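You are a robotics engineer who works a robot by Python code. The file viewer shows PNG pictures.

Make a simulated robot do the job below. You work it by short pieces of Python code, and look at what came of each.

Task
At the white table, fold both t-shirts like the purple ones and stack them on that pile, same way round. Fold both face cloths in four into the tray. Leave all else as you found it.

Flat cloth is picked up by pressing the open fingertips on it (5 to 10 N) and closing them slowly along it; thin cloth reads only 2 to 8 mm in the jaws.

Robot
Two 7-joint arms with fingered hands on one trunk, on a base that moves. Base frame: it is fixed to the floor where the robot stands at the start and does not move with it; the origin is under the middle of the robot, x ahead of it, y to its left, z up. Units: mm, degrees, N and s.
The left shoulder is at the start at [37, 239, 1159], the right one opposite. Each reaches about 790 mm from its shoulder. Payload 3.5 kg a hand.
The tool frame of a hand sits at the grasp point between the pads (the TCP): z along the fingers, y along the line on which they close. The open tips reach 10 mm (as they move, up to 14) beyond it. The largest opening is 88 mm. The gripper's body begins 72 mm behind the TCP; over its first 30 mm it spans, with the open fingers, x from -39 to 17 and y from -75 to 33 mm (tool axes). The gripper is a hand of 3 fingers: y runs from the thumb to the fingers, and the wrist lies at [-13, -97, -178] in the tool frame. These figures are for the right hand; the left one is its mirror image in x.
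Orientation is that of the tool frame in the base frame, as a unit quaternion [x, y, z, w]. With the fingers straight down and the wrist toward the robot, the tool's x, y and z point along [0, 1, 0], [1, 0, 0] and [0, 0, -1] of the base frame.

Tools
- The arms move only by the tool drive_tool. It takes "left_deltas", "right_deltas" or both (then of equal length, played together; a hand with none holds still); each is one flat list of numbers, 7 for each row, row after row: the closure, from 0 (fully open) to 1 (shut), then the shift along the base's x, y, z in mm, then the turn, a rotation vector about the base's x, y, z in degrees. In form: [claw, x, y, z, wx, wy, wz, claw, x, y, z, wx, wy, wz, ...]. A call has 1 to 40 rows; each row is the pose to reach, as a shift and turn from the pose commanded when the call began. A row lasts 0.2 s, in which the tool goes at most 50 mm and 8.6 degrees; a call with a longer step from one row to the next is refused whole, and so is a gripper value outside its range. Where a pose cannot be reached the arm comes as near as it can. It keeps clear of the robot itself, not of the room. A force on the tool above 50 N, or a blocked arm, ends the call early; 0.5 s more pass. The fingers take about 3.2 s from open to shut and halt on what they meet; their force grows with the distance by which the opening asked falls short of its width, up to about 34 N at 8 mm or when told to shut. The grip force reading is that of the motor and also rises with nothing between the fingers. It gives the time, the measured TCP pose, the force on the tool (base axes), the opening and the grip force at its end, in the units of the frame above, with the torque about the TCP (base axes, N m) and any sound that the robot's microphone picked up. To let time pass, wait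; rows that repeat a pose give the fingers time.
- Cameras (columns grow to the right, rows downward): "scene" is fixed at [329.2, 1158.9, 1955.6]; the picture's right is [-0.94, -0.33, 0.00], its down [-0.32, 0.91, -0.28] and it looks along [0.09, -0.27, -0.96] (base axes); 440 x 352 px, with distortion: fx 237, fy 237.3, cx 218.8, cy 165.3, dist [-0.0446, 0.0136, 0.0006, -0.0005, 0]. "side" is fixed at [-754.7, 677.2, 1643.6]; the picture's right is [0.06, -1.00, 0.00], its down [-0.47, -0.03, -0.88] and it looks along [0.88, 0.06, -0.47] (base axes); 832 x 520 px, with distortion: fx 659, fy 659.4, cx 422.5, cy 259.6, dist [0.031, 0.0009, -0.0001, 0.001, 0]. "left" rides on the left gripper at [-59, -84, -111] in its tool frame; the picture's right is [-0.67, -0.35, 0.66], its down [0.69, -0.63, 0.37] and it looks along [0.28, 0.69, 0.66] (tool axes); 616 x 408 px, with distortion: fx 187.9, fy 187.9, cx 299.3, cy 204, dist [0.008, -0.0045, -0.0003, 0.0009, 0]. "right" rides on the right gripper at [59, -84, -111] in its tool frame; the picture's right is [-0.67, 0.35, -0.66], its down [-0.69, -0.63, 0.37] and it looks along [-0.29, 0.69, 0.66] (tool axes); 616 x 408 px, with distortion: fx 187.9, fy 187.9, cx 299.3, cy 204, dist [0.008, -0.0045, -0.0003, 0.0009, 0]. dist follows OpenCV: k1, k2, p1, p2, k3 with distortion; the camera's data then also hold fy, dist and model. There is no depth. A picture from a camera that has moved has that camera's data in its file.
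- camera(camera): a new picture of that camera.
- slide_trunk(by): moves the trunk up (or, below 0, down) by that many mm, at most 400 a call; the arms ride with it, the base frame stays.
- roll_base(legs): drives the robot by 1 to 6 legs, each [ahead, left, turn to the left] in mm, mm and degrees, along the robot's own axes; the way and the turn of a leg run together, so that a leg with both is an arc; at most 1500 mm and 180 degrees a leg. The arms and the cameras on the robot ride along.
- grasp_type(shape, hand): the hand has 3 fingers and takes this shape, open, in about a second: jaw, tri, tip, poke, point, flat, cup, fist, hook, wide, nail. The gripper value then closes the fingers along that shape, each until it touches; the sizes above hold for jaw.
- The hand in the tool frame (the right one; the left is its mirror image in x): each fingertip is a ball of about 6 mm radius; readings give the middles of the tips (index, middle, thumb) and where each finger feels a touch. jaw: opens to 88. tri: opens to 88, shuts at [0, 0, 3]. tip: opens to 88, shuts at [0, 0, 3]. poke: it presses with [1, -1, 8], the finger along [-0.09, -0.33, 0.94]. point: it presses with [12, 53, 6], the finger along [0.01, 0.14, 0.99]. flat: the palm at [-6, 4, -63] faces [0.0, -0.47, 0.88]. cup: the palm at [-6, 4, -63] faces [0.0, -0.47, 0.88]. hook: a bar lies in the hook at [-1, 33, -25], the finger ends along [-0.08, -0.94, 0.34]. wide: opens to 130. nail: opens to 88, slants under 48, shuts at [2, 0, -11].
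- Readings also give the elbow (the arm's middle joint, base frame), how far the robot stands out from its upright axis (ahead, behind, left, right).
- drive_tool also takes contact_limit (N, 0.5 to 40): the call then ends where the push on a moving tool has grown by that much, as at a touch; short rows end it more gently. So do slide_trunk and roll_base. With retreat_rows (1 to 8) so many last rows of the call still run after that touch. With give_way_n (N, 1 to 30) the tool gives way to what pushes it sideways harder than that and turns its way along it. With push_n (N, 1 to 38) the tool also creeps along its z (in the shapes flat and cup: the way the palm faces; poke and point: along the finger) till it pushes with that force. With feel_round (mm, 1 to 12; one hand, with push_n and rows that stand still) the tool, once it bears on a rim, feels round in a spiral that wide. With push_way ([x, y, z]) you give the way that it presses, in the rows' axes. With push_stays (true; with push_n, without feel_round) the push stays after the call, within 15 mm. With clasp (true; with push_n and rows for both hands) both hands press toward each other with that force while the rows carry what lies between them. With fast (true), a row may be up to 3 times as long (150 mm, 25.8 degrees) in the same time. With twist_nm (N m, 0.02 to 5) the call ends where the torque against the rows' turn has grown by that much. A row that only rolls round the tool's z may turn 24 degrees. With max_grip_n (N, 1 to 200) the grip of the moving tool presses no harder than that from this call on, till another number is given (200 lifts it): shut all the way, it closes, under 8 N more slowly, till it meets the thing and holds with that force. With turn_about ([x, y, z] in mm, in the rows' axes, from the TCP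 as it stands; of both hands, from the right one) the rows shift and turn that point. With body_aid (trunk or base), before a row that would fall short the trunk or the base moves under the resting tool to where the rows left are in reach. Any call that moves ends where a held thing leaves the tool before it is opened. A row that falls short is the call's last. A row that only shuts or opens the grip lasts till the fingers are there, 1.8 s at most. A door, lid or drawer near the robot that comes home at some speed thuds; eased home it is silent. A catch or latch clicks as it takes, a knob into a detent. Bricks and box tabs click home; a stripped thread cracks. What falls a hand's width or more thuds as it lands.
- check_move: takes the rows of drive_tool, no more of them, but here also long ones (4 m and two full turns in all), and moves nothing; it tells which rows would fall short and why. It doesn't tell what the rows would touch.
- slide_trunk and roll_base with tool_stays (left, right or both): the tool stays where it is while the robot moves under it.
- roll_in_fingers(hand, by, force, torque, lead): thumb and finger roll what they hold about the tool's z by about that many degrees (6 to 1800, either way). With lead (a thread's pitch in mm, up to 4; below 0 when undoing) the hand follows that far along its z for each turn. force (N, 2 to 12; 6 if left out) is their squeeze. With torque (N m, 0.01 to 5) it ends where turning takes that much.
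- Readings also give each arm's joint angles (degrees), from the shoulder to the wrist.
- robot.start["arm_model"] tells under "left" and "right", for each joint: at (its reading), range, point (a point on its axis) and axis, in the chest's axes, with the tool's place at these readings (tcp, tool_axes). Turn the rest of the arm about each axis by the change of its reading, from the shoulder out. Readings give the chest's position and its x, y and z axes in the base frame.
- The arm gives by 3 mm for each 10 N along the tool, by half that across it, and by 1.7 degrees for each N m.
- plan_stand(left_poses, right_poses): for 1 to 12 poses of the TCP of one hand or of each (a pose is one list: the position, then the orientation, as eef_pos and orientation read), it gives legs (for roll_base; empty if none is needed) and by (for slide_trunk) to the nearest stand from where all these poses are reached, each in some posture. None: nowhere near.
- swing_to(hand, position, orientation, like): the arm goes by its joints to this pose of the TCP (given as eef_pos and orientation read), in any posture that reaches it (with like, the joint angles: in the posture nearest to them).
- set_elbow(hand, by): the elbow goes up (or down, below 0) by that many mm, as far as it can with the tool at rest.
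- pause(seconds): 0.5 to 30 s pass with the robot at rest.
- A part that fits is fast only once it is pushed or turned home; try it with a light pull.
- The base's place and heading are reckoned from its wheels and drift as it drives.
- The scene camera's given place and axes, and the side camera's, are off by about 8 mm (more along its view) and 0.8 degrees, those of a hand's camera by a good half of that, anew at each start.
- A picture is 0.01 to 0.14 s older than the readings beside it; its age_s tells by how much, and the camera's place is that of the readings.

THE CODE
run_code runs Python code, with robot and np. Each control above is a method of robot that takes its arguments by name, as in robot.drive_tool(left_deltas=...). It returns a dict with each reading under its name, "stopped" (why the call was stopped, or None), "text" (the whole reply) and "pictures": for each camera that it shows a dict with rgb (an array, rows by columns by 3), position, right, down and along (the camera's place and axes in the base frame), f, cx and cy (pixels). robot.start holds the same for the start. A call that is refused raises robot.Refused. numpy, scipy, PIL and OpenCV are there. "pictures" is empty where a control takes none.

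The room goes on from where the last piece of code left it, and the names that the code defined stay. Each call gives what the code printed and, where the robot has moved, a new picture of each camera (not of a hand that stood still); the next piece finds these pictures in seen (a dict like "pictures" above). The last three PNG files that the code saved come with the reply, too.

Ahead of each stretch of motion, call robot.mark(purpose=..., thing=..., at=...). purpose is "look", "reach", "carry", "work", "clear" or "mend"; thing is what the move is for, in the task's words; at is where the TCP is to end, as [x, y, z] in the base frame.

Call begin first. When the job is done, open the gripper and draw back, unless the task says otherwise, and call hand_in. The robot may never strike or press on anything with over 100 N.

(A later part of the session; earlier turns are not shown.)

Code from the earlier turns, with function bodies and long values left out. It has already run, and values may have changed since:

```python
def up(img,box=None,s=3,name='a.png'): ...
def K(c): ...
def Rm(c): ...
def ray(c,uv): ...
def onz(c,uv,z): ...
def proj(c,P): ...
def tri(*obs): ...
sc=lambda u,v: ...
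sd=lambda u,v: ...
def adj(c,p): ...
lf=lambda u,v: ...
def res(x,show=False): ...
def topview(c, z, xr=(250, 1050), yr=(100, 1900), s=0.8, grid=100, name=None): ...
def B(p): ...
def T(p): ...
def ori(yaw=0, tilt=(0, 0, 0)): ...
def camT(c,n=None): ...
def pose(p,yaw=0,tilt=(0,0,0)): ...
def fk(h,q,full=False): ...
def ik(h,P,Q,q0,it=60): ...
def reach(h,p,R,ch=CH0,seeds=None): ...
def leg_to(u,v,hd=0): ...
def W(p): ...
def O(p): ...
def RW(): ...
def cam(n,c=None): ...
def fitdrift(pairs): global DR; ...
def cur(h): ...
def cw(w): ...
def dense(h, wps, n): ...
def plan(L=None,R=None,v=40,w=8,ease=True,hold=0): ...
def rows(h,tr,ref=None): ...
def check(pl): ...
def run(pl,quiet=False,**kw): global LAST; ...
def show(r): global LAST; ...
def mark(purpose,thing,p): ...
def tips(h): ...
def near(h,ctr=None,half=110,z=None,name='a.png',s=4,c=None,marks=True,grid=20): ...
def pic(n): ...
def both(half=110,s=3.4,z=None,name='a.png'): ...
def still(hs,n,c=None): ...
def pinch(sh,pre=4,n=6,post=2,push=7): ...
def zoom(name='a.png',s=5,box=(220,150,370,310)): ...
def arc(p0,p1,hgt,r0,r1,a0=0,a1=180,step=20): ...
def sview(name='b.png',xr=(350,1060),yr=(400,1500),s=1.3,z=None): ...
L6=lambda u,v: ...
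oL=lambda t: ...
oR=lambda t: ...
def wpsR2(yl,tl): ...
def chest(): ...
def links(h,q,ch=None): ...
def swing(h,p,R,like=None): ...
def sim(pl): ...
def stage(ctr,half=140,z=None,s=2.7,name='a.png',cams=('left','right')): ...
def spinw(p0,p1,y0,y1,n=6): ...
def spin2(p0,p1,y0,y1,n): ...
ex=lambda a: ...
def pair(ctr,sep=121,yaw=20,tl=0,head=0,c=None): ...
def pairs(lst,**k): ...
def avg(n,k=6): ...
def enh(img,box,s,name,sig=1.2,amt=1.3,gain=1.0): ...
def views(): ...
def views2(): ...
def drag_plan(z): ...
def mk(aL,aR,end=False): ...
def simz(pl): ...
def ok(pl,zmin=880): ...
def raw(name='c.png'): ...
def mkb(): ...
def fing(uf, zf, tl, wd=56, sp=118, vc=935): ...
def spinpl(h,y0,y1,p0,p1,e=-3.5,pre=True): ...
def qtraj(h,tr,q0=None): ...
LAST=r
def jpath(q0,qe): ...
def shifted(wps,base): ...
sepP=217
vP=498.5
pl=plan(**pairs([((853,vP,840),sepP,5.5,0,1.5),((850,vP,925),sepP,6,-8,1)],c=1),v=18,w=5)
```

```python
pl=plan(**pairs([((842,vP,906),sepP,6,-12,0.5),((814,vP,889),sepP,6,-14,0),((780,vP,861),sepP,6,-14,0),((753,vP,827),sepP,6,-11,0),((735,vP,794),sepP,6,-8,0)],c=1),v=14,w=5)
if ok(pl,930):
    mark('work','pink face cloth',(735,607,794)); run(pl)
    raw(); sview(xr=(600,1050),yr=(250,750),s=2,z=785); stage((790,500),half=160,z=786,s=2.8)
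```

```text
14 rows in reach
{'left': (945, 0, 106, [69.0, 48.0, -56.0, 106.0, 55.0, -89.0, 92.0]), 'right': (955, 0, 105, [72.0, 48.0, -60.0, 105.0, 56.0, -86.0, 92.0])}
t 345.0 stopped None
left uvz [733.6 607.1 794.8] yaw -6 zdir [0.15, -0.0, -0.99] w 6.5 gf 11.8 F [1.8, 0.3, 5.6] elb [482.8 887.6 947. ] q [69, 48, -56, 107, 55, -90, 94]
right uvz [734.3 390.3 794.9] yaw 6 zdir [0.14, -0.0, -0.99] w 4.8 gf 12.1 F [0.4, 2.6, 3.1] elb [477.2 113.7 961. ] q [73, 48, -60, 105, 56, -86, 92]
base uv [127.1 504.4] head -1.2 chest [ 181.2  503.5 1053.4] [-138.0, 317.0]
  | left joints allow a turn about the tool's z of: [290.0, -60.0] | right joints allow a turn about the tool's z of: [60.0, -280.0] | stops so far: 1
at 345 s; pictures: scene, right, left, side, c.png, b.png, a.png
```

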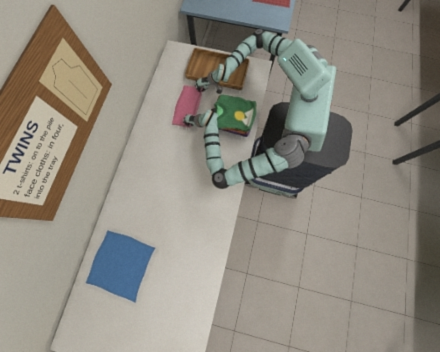

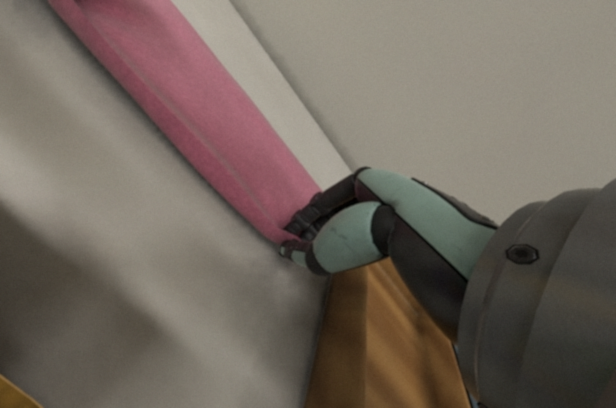

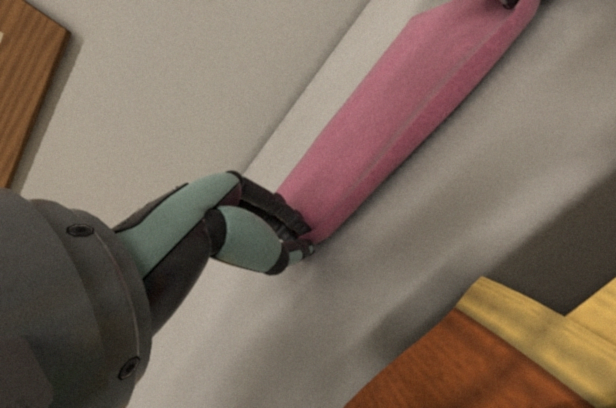

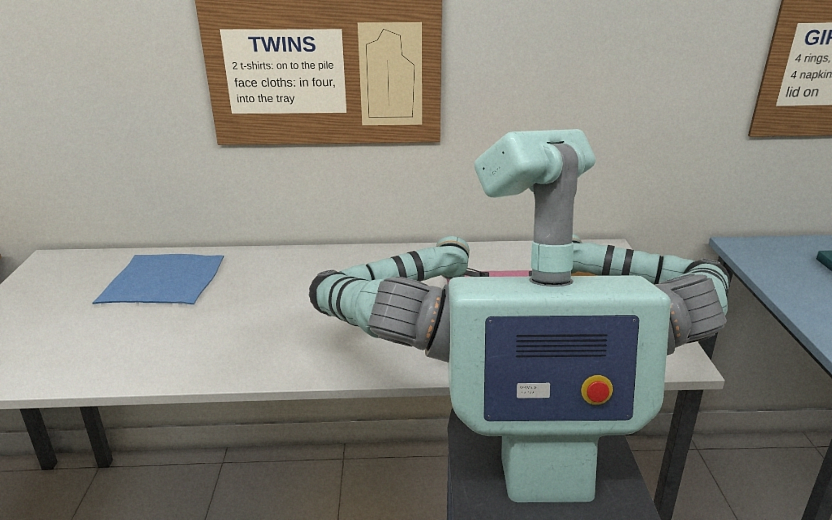

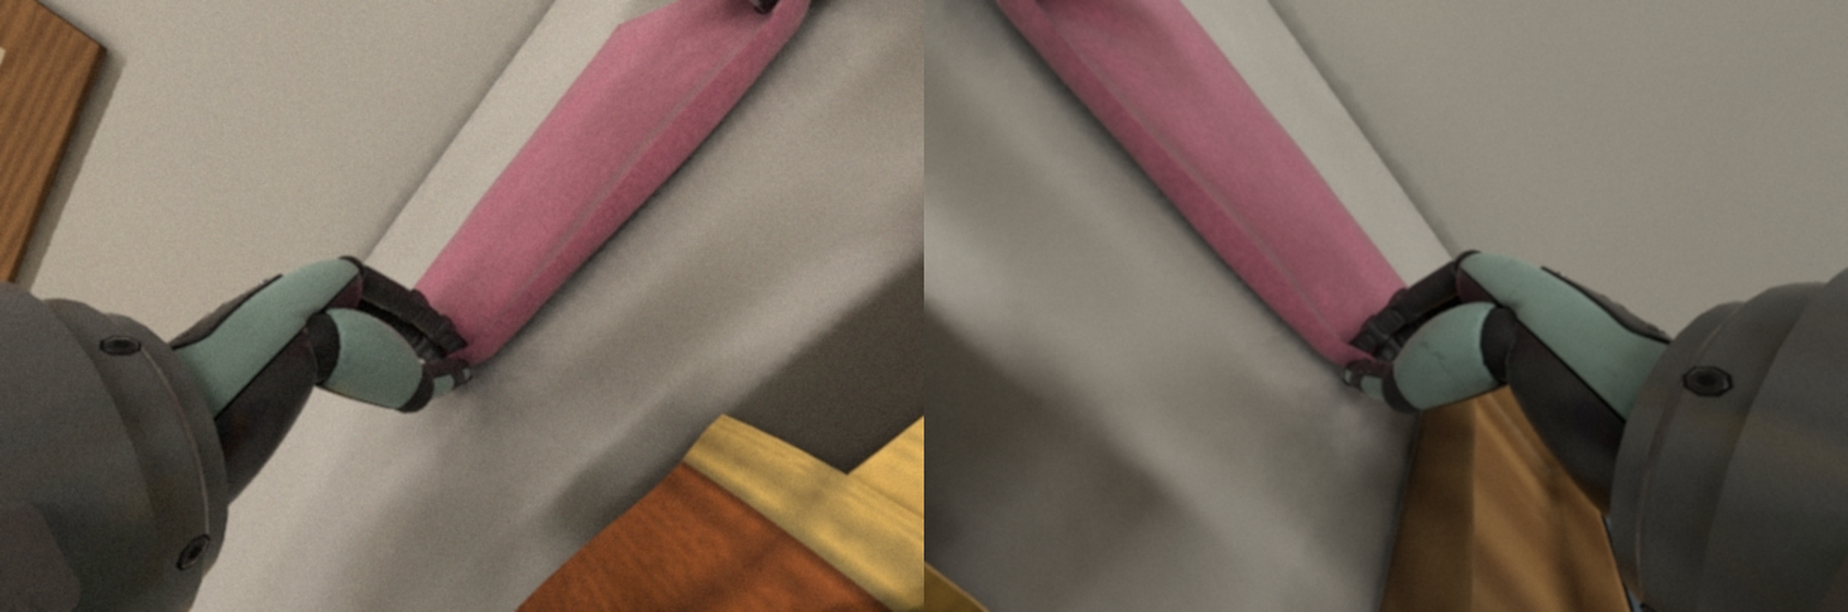

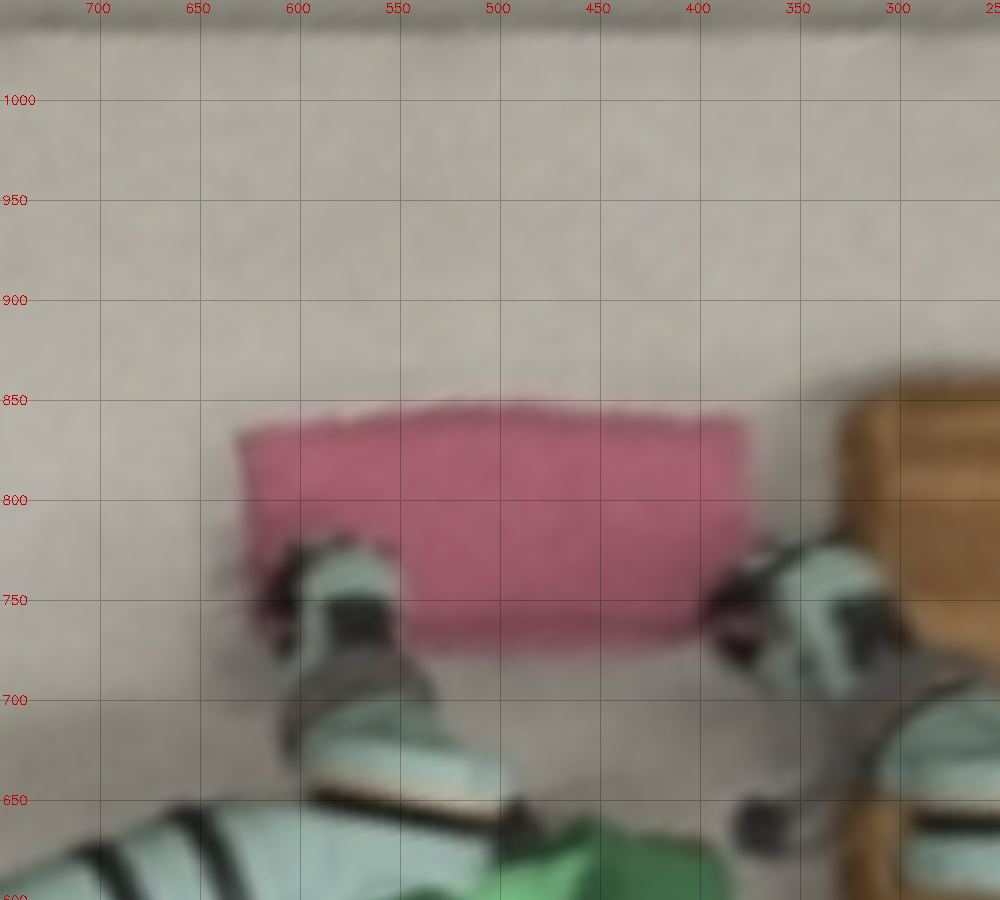

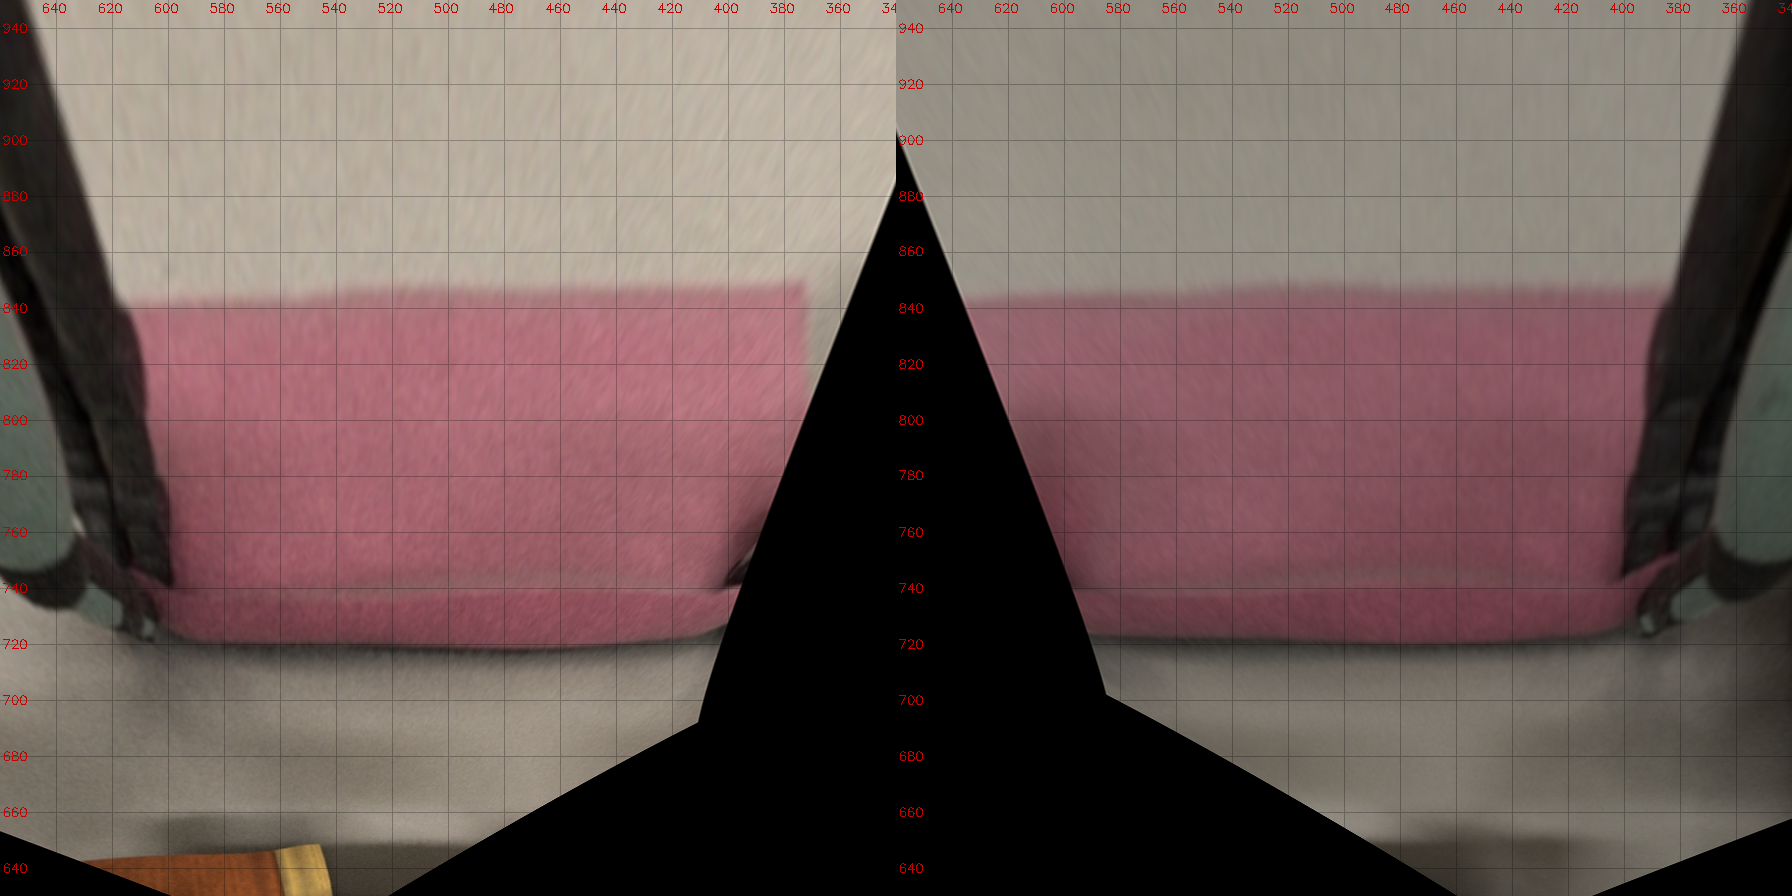

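```python
w=[pair((733,vP,796),sepP,6,-6,0,cw(12)),pair((729,vP,798),sepP,6,-2,0,cw(22)),pair((729,vP,815),sepP,6,0,0,cw(26))]
pl=plan(L=[a for a,b in w],R=[b for a,b in w],v=5,w=2.5,ease=False)
mark('clear','pink face cloth',w[-1][0][0]); run(pl,quiet=True)
pl=plan(L=[((738,598,860),ori(-18),cw(32)),((742,545,868),ori(-58),cw(36)),((738,502,832),ori(-88),cw(36))],
        R=[((755,395,860),ori(18),cw(32)),((805,450,868),ori(55,(0,-4,0)),cw(36)),((828,500,832),ori(82,(0,-8,0)),cw(36))],v=30,w=8)
g=ok(plan(L=[((738,598,860),ori(-18),cw(32)),((742,545,868),ori(-58),cw(36)),((738,502,832),ori(-88),cw(36)),((738,502,790),ori(-88),cw(36))],
        R=[((755,395,860),ori(18),cw(32)),((805,450,868),ori(55,(0,-4,0)),cw(36)),((828,500,832),ori(82,(0,-8,0)),cw(36)),((828,500,790),ori(82,(0,-8,0)),cw(36))],v=30,w=8),900)
sview(xr=(600,1050),yr=(250,750),s=2,z=785); stage((790,500),half=160,z=786,s=2.8)
```

```text
14 rows in reach
{'left': (946, 0, 103, [78.0, 28.0, -46.0, 65.0, 111.0, -84.0, -23.0]), 'right': (986, 0, 101, [92.0, 12.0, -43.0, 22.0, 109.0, -75.0, -49.0])}
at 347 s; pictures: scene, right, left, side, b.png, a.png
```

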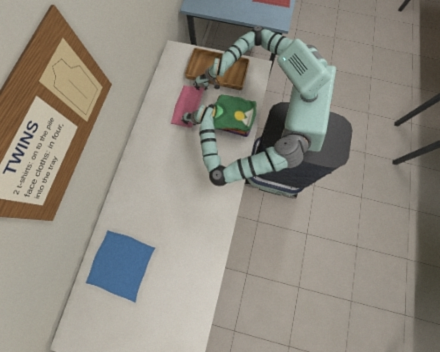

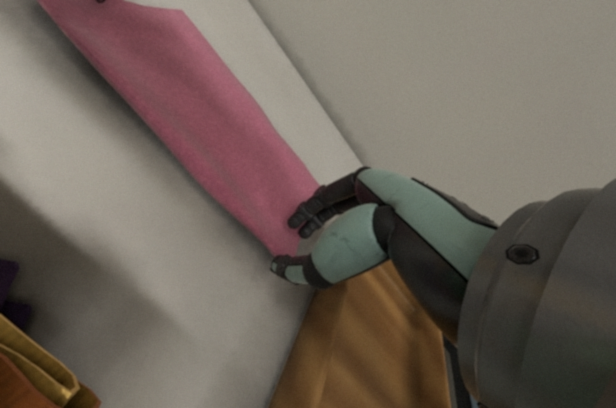

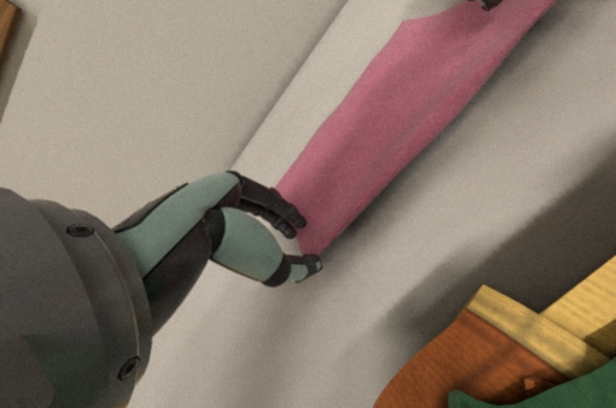

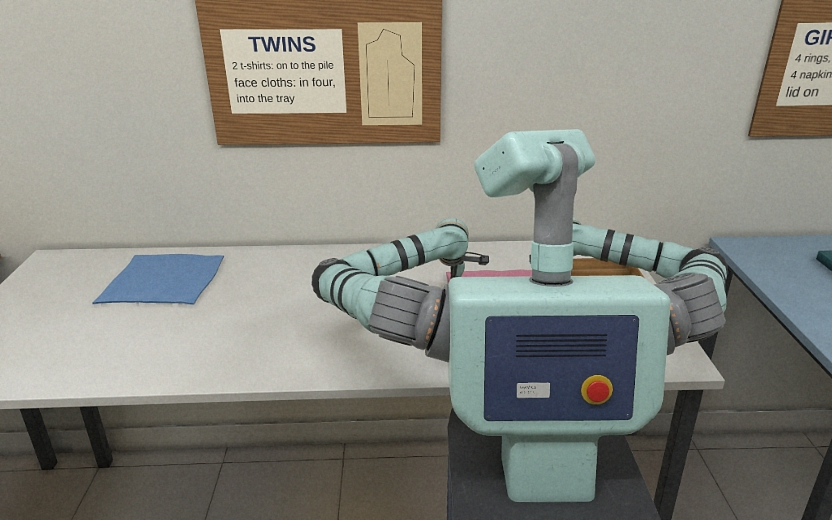

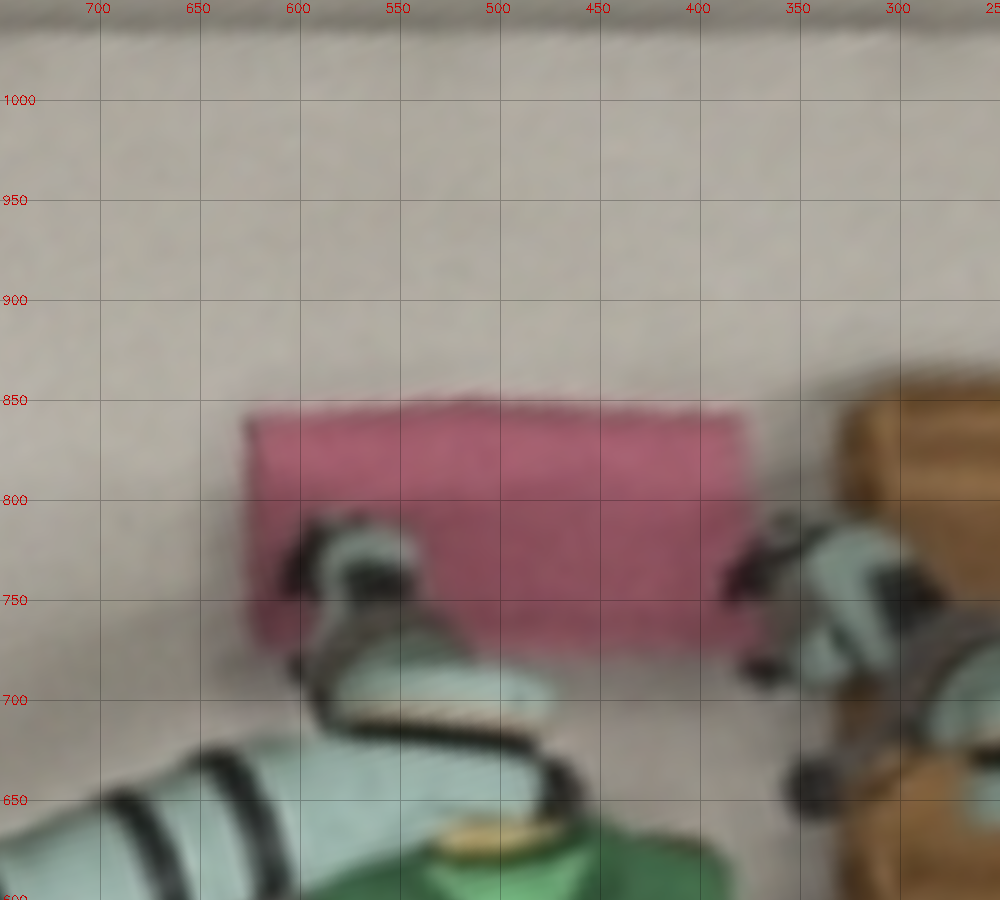

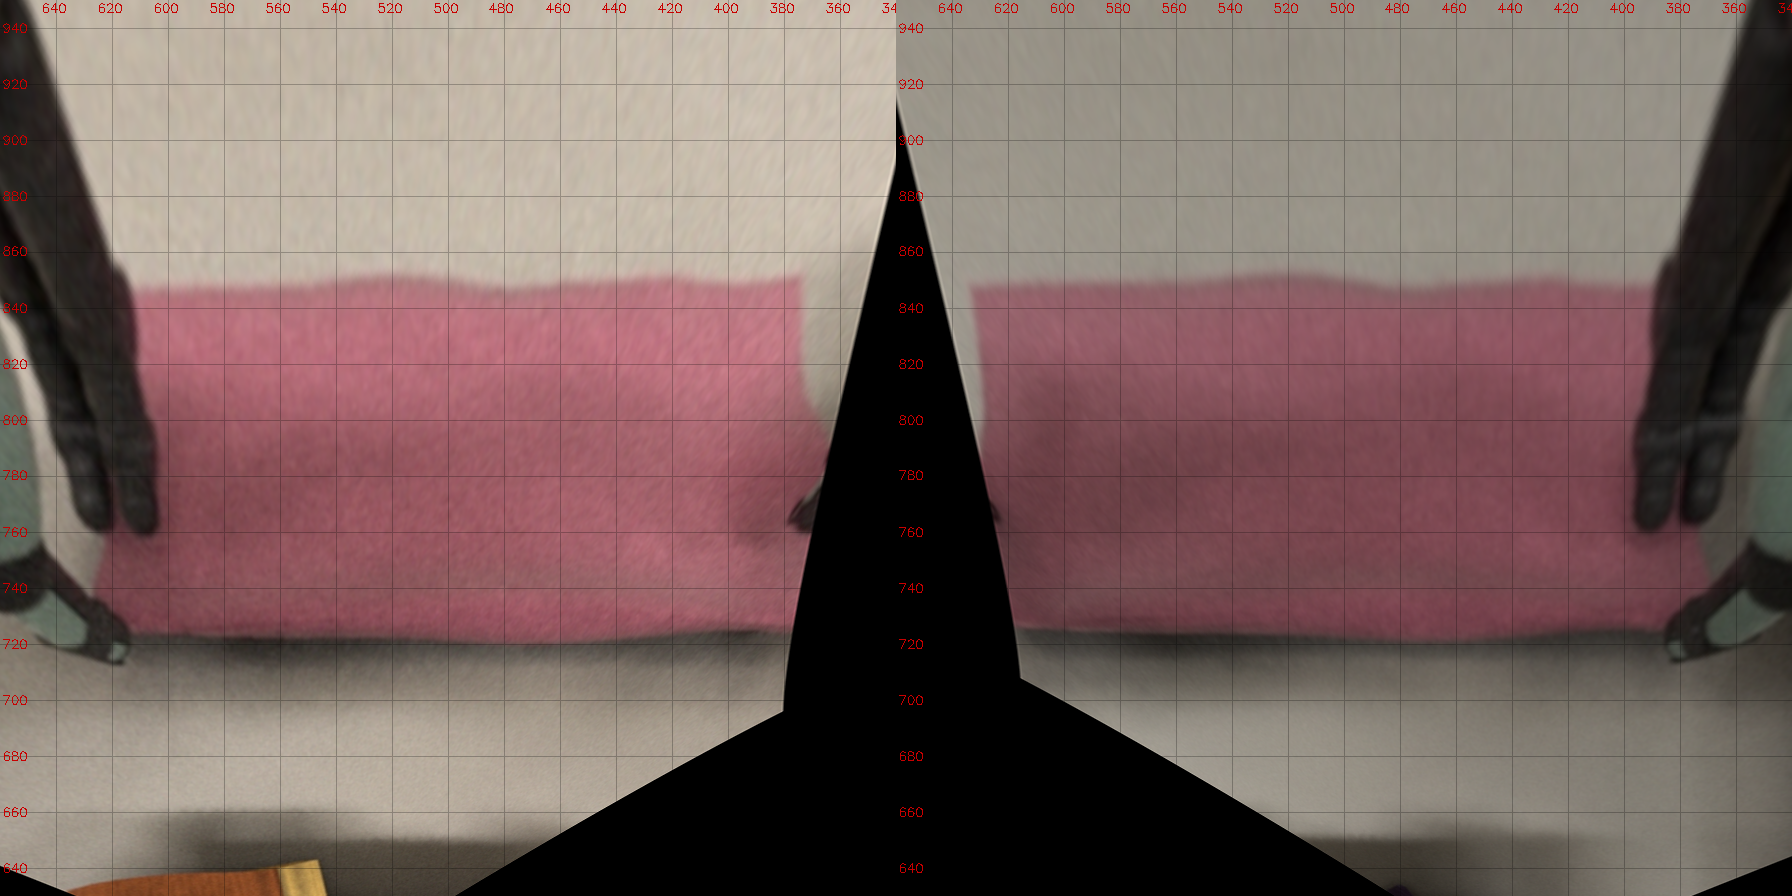

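```python
mark('reach','pink face cloth',(738,501,790)); run(pl)
both(half=130,s=3.4,z=786); sview(xr=(600,1050),yr=(250,750),s=2,z=785); raw(); print(tips('left'),tips('right'))
```

```text
t 349.9 stopped None
left uvz [738.5 501.9 832.6] yaw -88 zdir [0.0, -0.0, -1.0] w 34.3 gf 0.0 F [-0.5, 2.2, 2.6] elb [529.  785.7 967. ] q [81, 30, -45, 68, 114, -88, -17]
right uvz [830.1 500.9 831.4] yaw 82 zdir [0.13, -0.0, -0.99] w 35.4 gf 0.0 F [1.3, -0.4, 0.8] elb [ 532.7  298.1 1009. ] q [93, 16, -42, 30, 109, -80, -41]
base uv [127.1 504.4] head -1.2 chest [ 182.5  503.6 1053.2] [-138.0, 317.0]
  | left joints allow a turn about the tool's z of: [40.0, -130.0] | right joints allow a turn about the tool's z of: [80.0, 0.0] | stops so far: 1
[[734.  477.8 828.8]
 [748.6 479.4 828.9]
 [737.8 525.9 830.1]] [[829.4 525.8 828.3]
 [842.5 521.5 830.7]
 [827.1 477.2 829.4]]
at 350 s; pictures: scene, right, left, side, a.png, b.png, c.png
```

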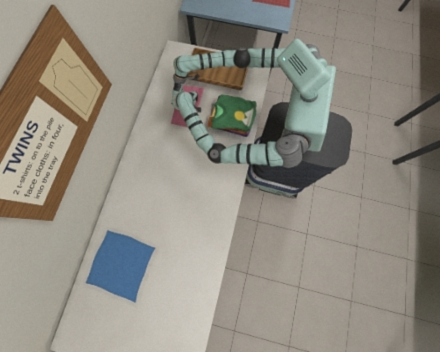

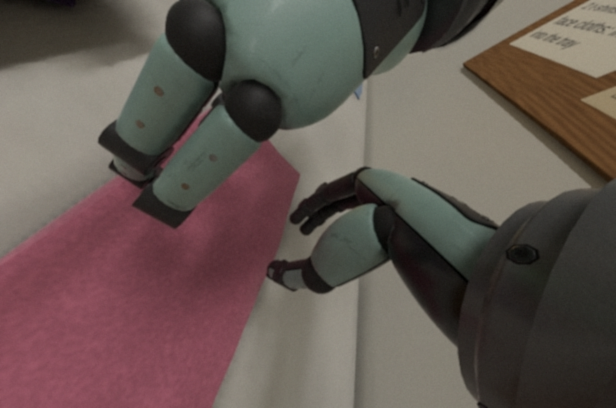

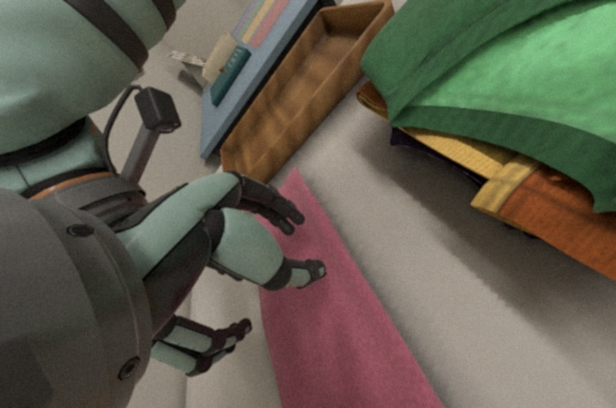

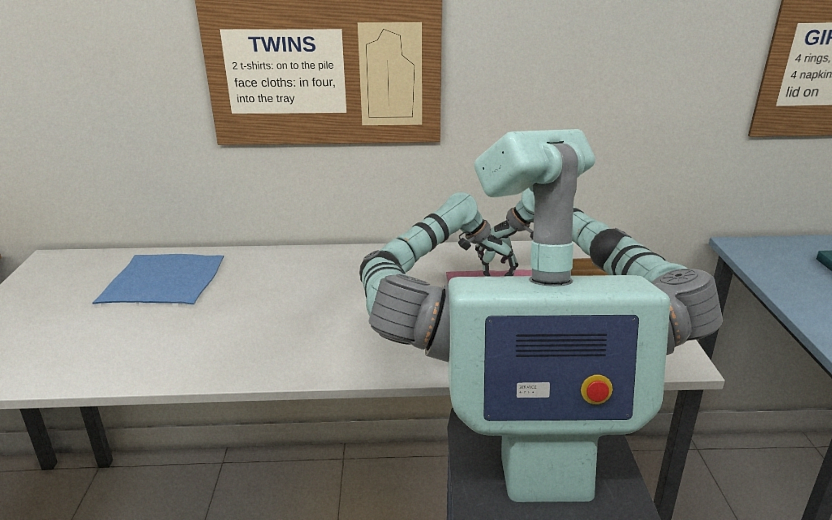

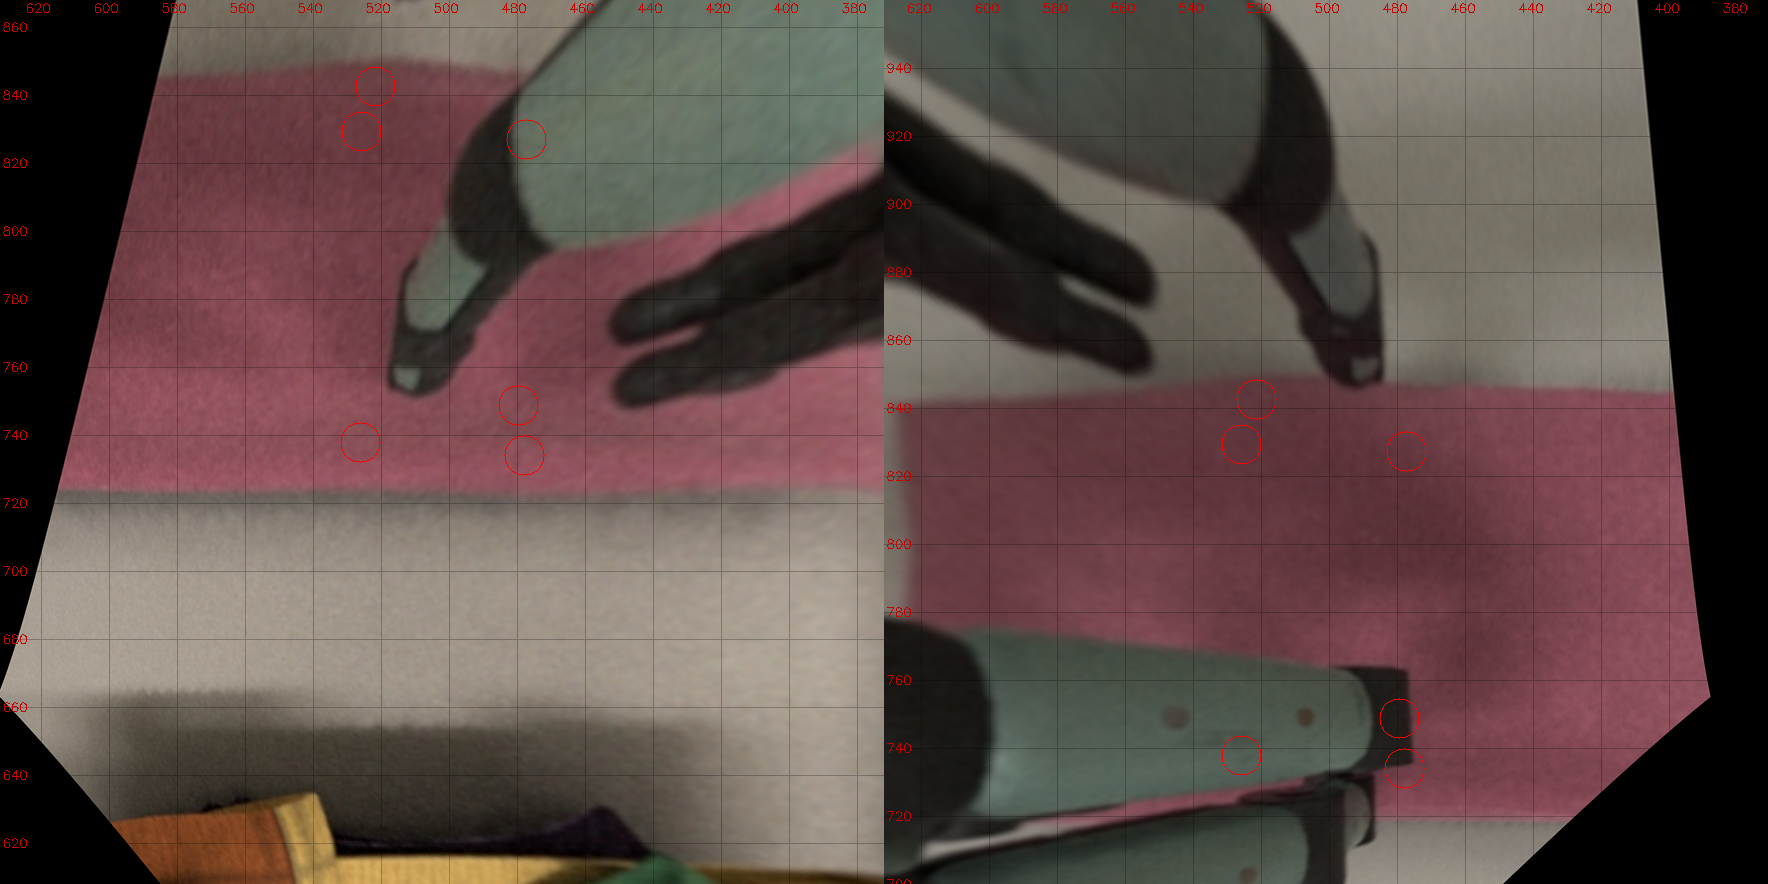

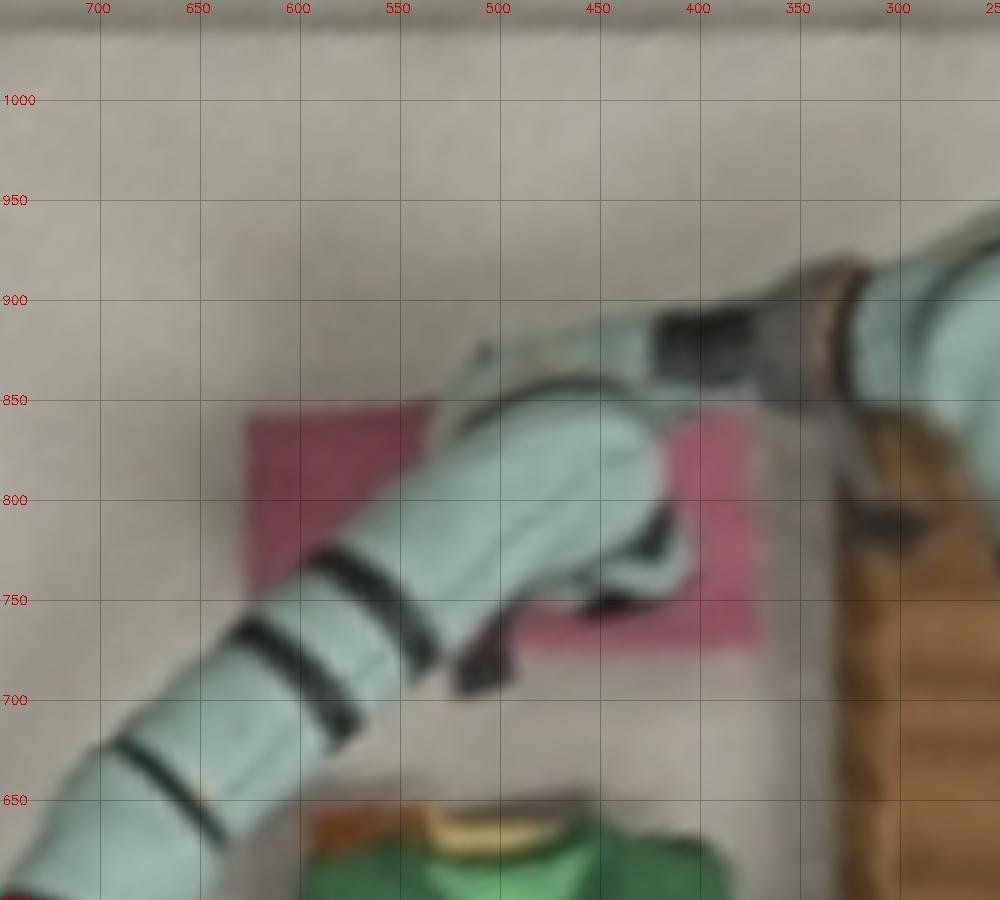

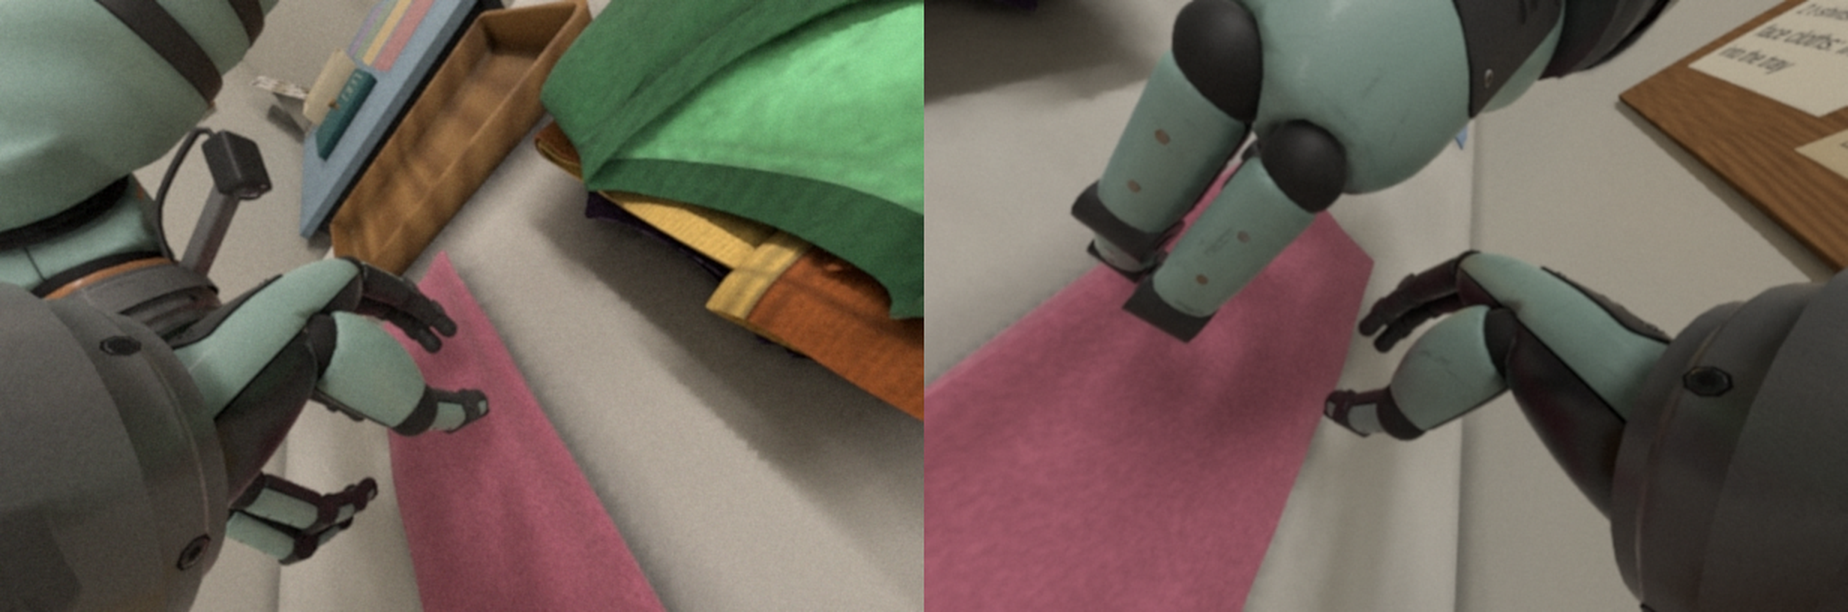

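```python
pl=plan(L=[((738,500,795),ori(-88),cw(36))],R=[((825,500,795),ori(83,(0,-7,0)),cw(36))],v=12,w=6)
if ok(pl,930):
    mark('reach','pink face cloth',(738,500,790)); run(pl,quiet=True)
    pinch({'left':(0,0),'right':(0,0)},pre=3,n=8,push=7)
    raw(); zoom('a.png'); sview(xr=(600,1050),yr=(250,750),s=2,z=785)
```

```text
5 rows in reach
{'left': (946, 0, 67, [78.0, 28.0, -45.0, 65.0, 110.0, -85.0, -22.0]), 'right': (998, 0, 27, [93.0, 12.0, -42.0, 22.0, 109.0, -77.0, -49.0])}
t 355.2 stopped None
left uvz [737.9 500.3 796.6] yaw -88 zdir [0.01, -0.0, -1.0] w 10.9 gf 12.1 F [1.4, 2.1, 7.5] elb [523.1 779.4 948. ] q [78, 28, -45, 65, 110, -85, -21]
right uvz [825.8 500.4 794.9] yaw 83 zdir [0.12, 0.01, -0.99] w 12.1 gf 12.3 F [-0.1, 3.6, 7.2] elb [528.5 312.7 998. ] q [92, 13, -41, 23, 108, -77, -48]
base uv [127.1 504.4] head -1.2 chest [ 180.5  503.9 1053.4] [-138.0, 317.0]
  | left joints allow a turn about the tool's z of: [30.0, -130.0] | right joints allow a turn about the tool's z of: [80.0, 0.0] | stops so far: 1
at 355 s; pictures: scene, right, left, side, c.png, a.png, b.png
```

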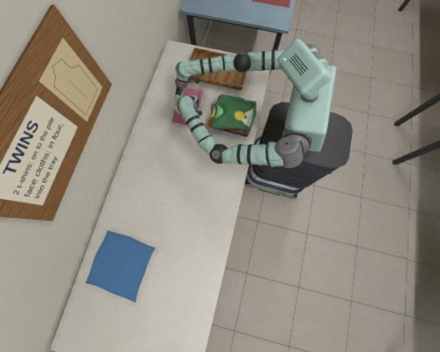

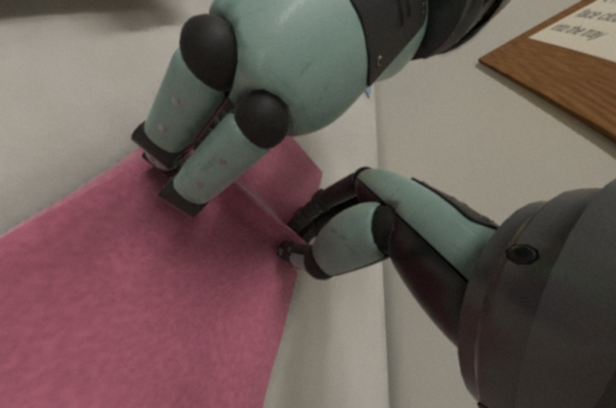

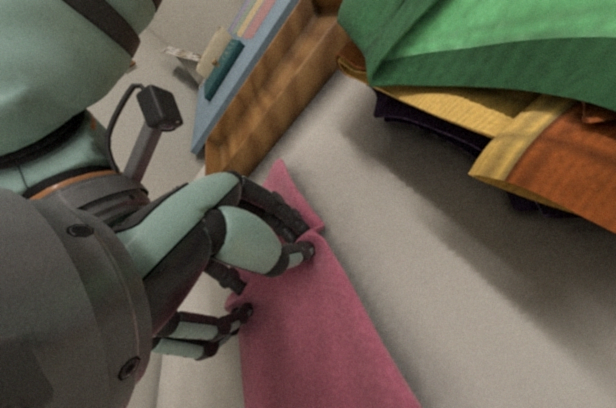

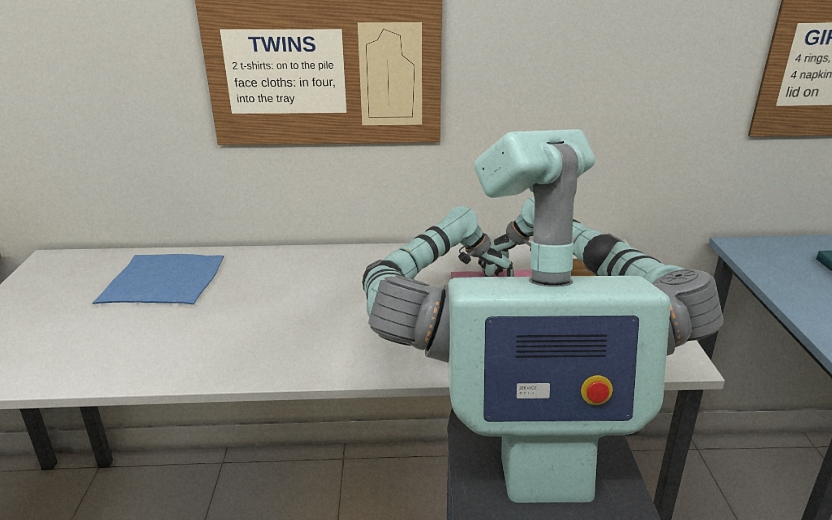

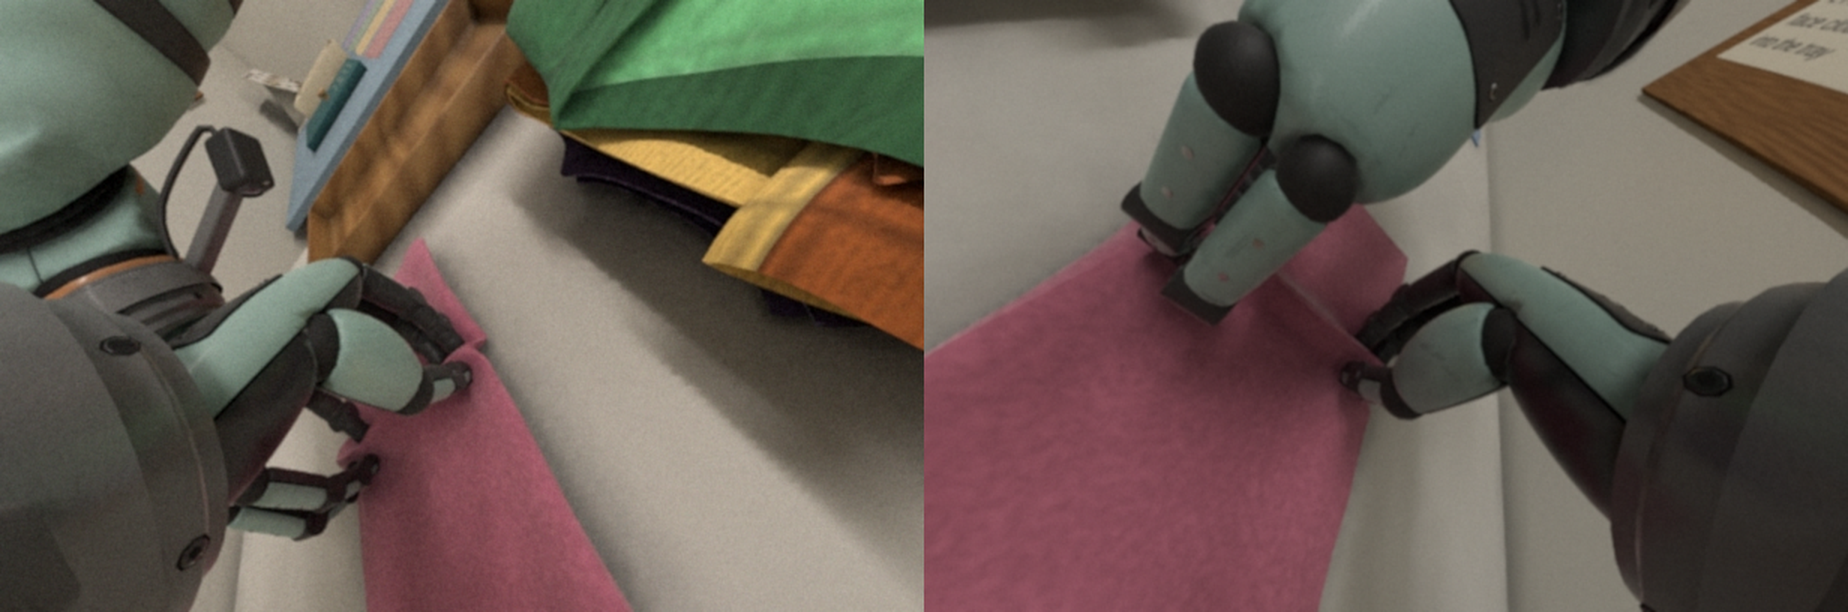

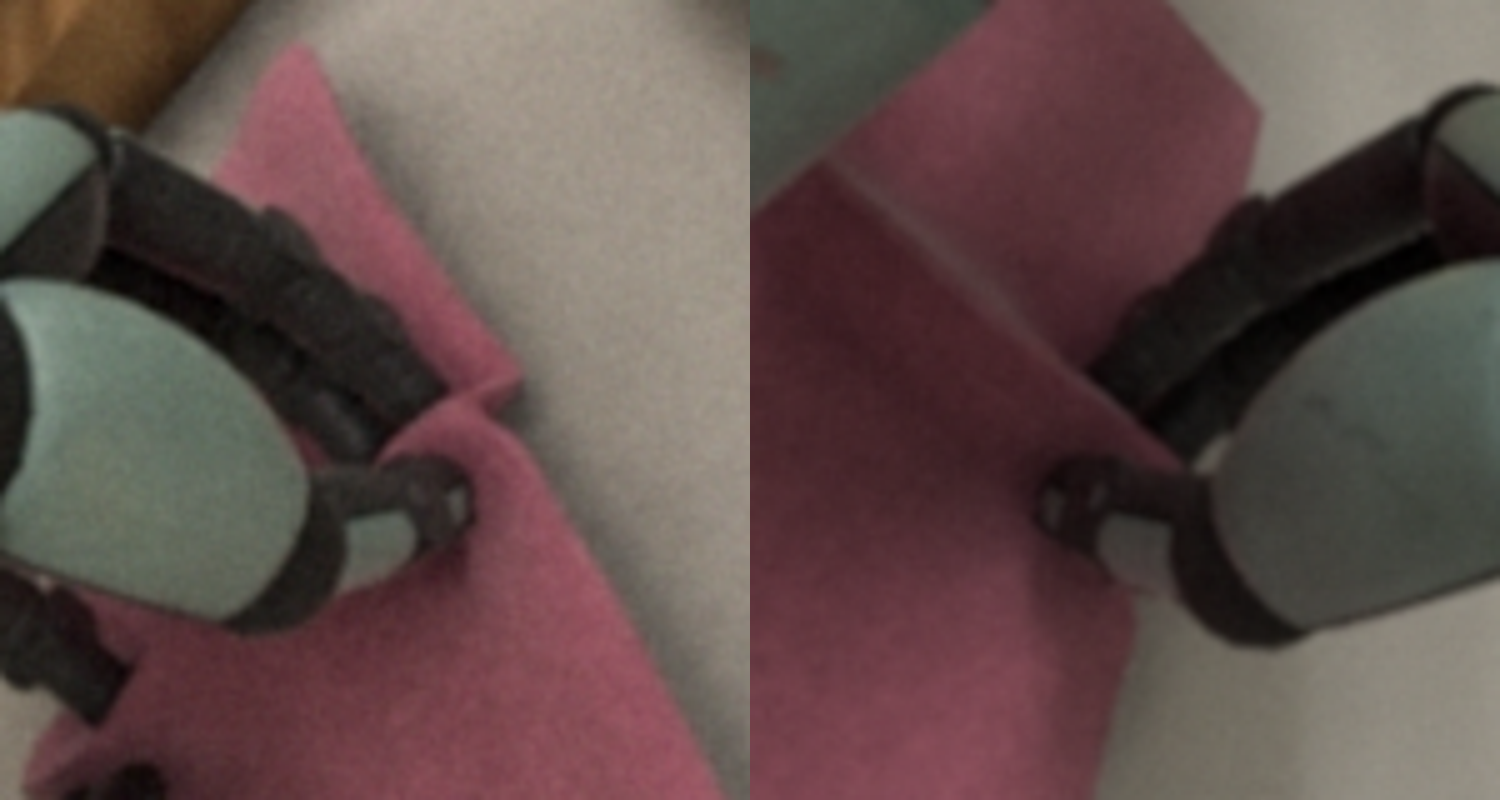

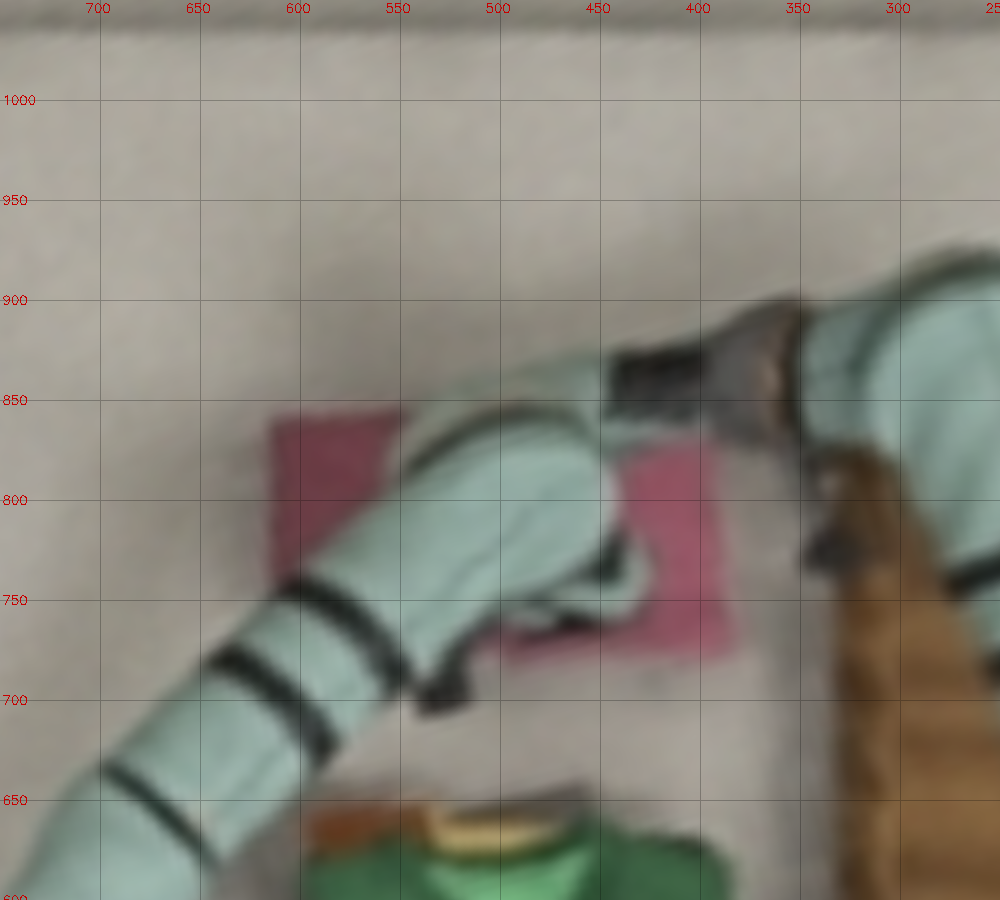

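```python
import inspect
print(cur('left'), cur('right'))
show(LAST)
```

```text
(array([737.9, 500.3, 796.6]), Rotation.from_matrix(array([[ 1.,  0.,  0.],
                            [ 0., -1., -0.],
                            [ 0.,  0., -1.]]))) (array([825.8, 500.4, 794.9]), Rotation.from_matrix(array([[-1. ,  0.1,  0.1],
                            [ 0.1,  1. ,  0. ],
                            [-0.1,  0. , -1. ]])))
t 355.2 stopped None
left uvz [737.9 500.3 796.6] yaw -88 zdir [0.01, -0.0, -1.0] w 10.9 gf 12.1 F [1.4, 2.1, 7.5] elb [523.1 779.4 948. ] q [78, 28, -45, 65, 110, -85, -21]
right uvz [825.8 500.4 794.9] yaw 83 zdir [0.12, 0.01, -0.99] w 12.1 gf 12.3 F [-0.1, 3.6, 7.2] elb [528.5 312.7 998. ] q [92, 13, -41, 23, 108, -77, -48]
base uv [127.1 504.4] head -1.2 chest [ 180.5  503.9 1053.4] [-138.0, 317.0]
  | left joints allow a turn about the tool's z of: [30.0, -130.0] | right joints allow a turn about the tool's z of: [80.0, 0.0] | stops so far: 1
at 355 s; pictures: none, as the robot has not moved
```

```python
raw()
sview(xr=(400,1060),yr=(80,760),s=1.5)
```

```text
at 355 s; pictures: c.png, b.png
```

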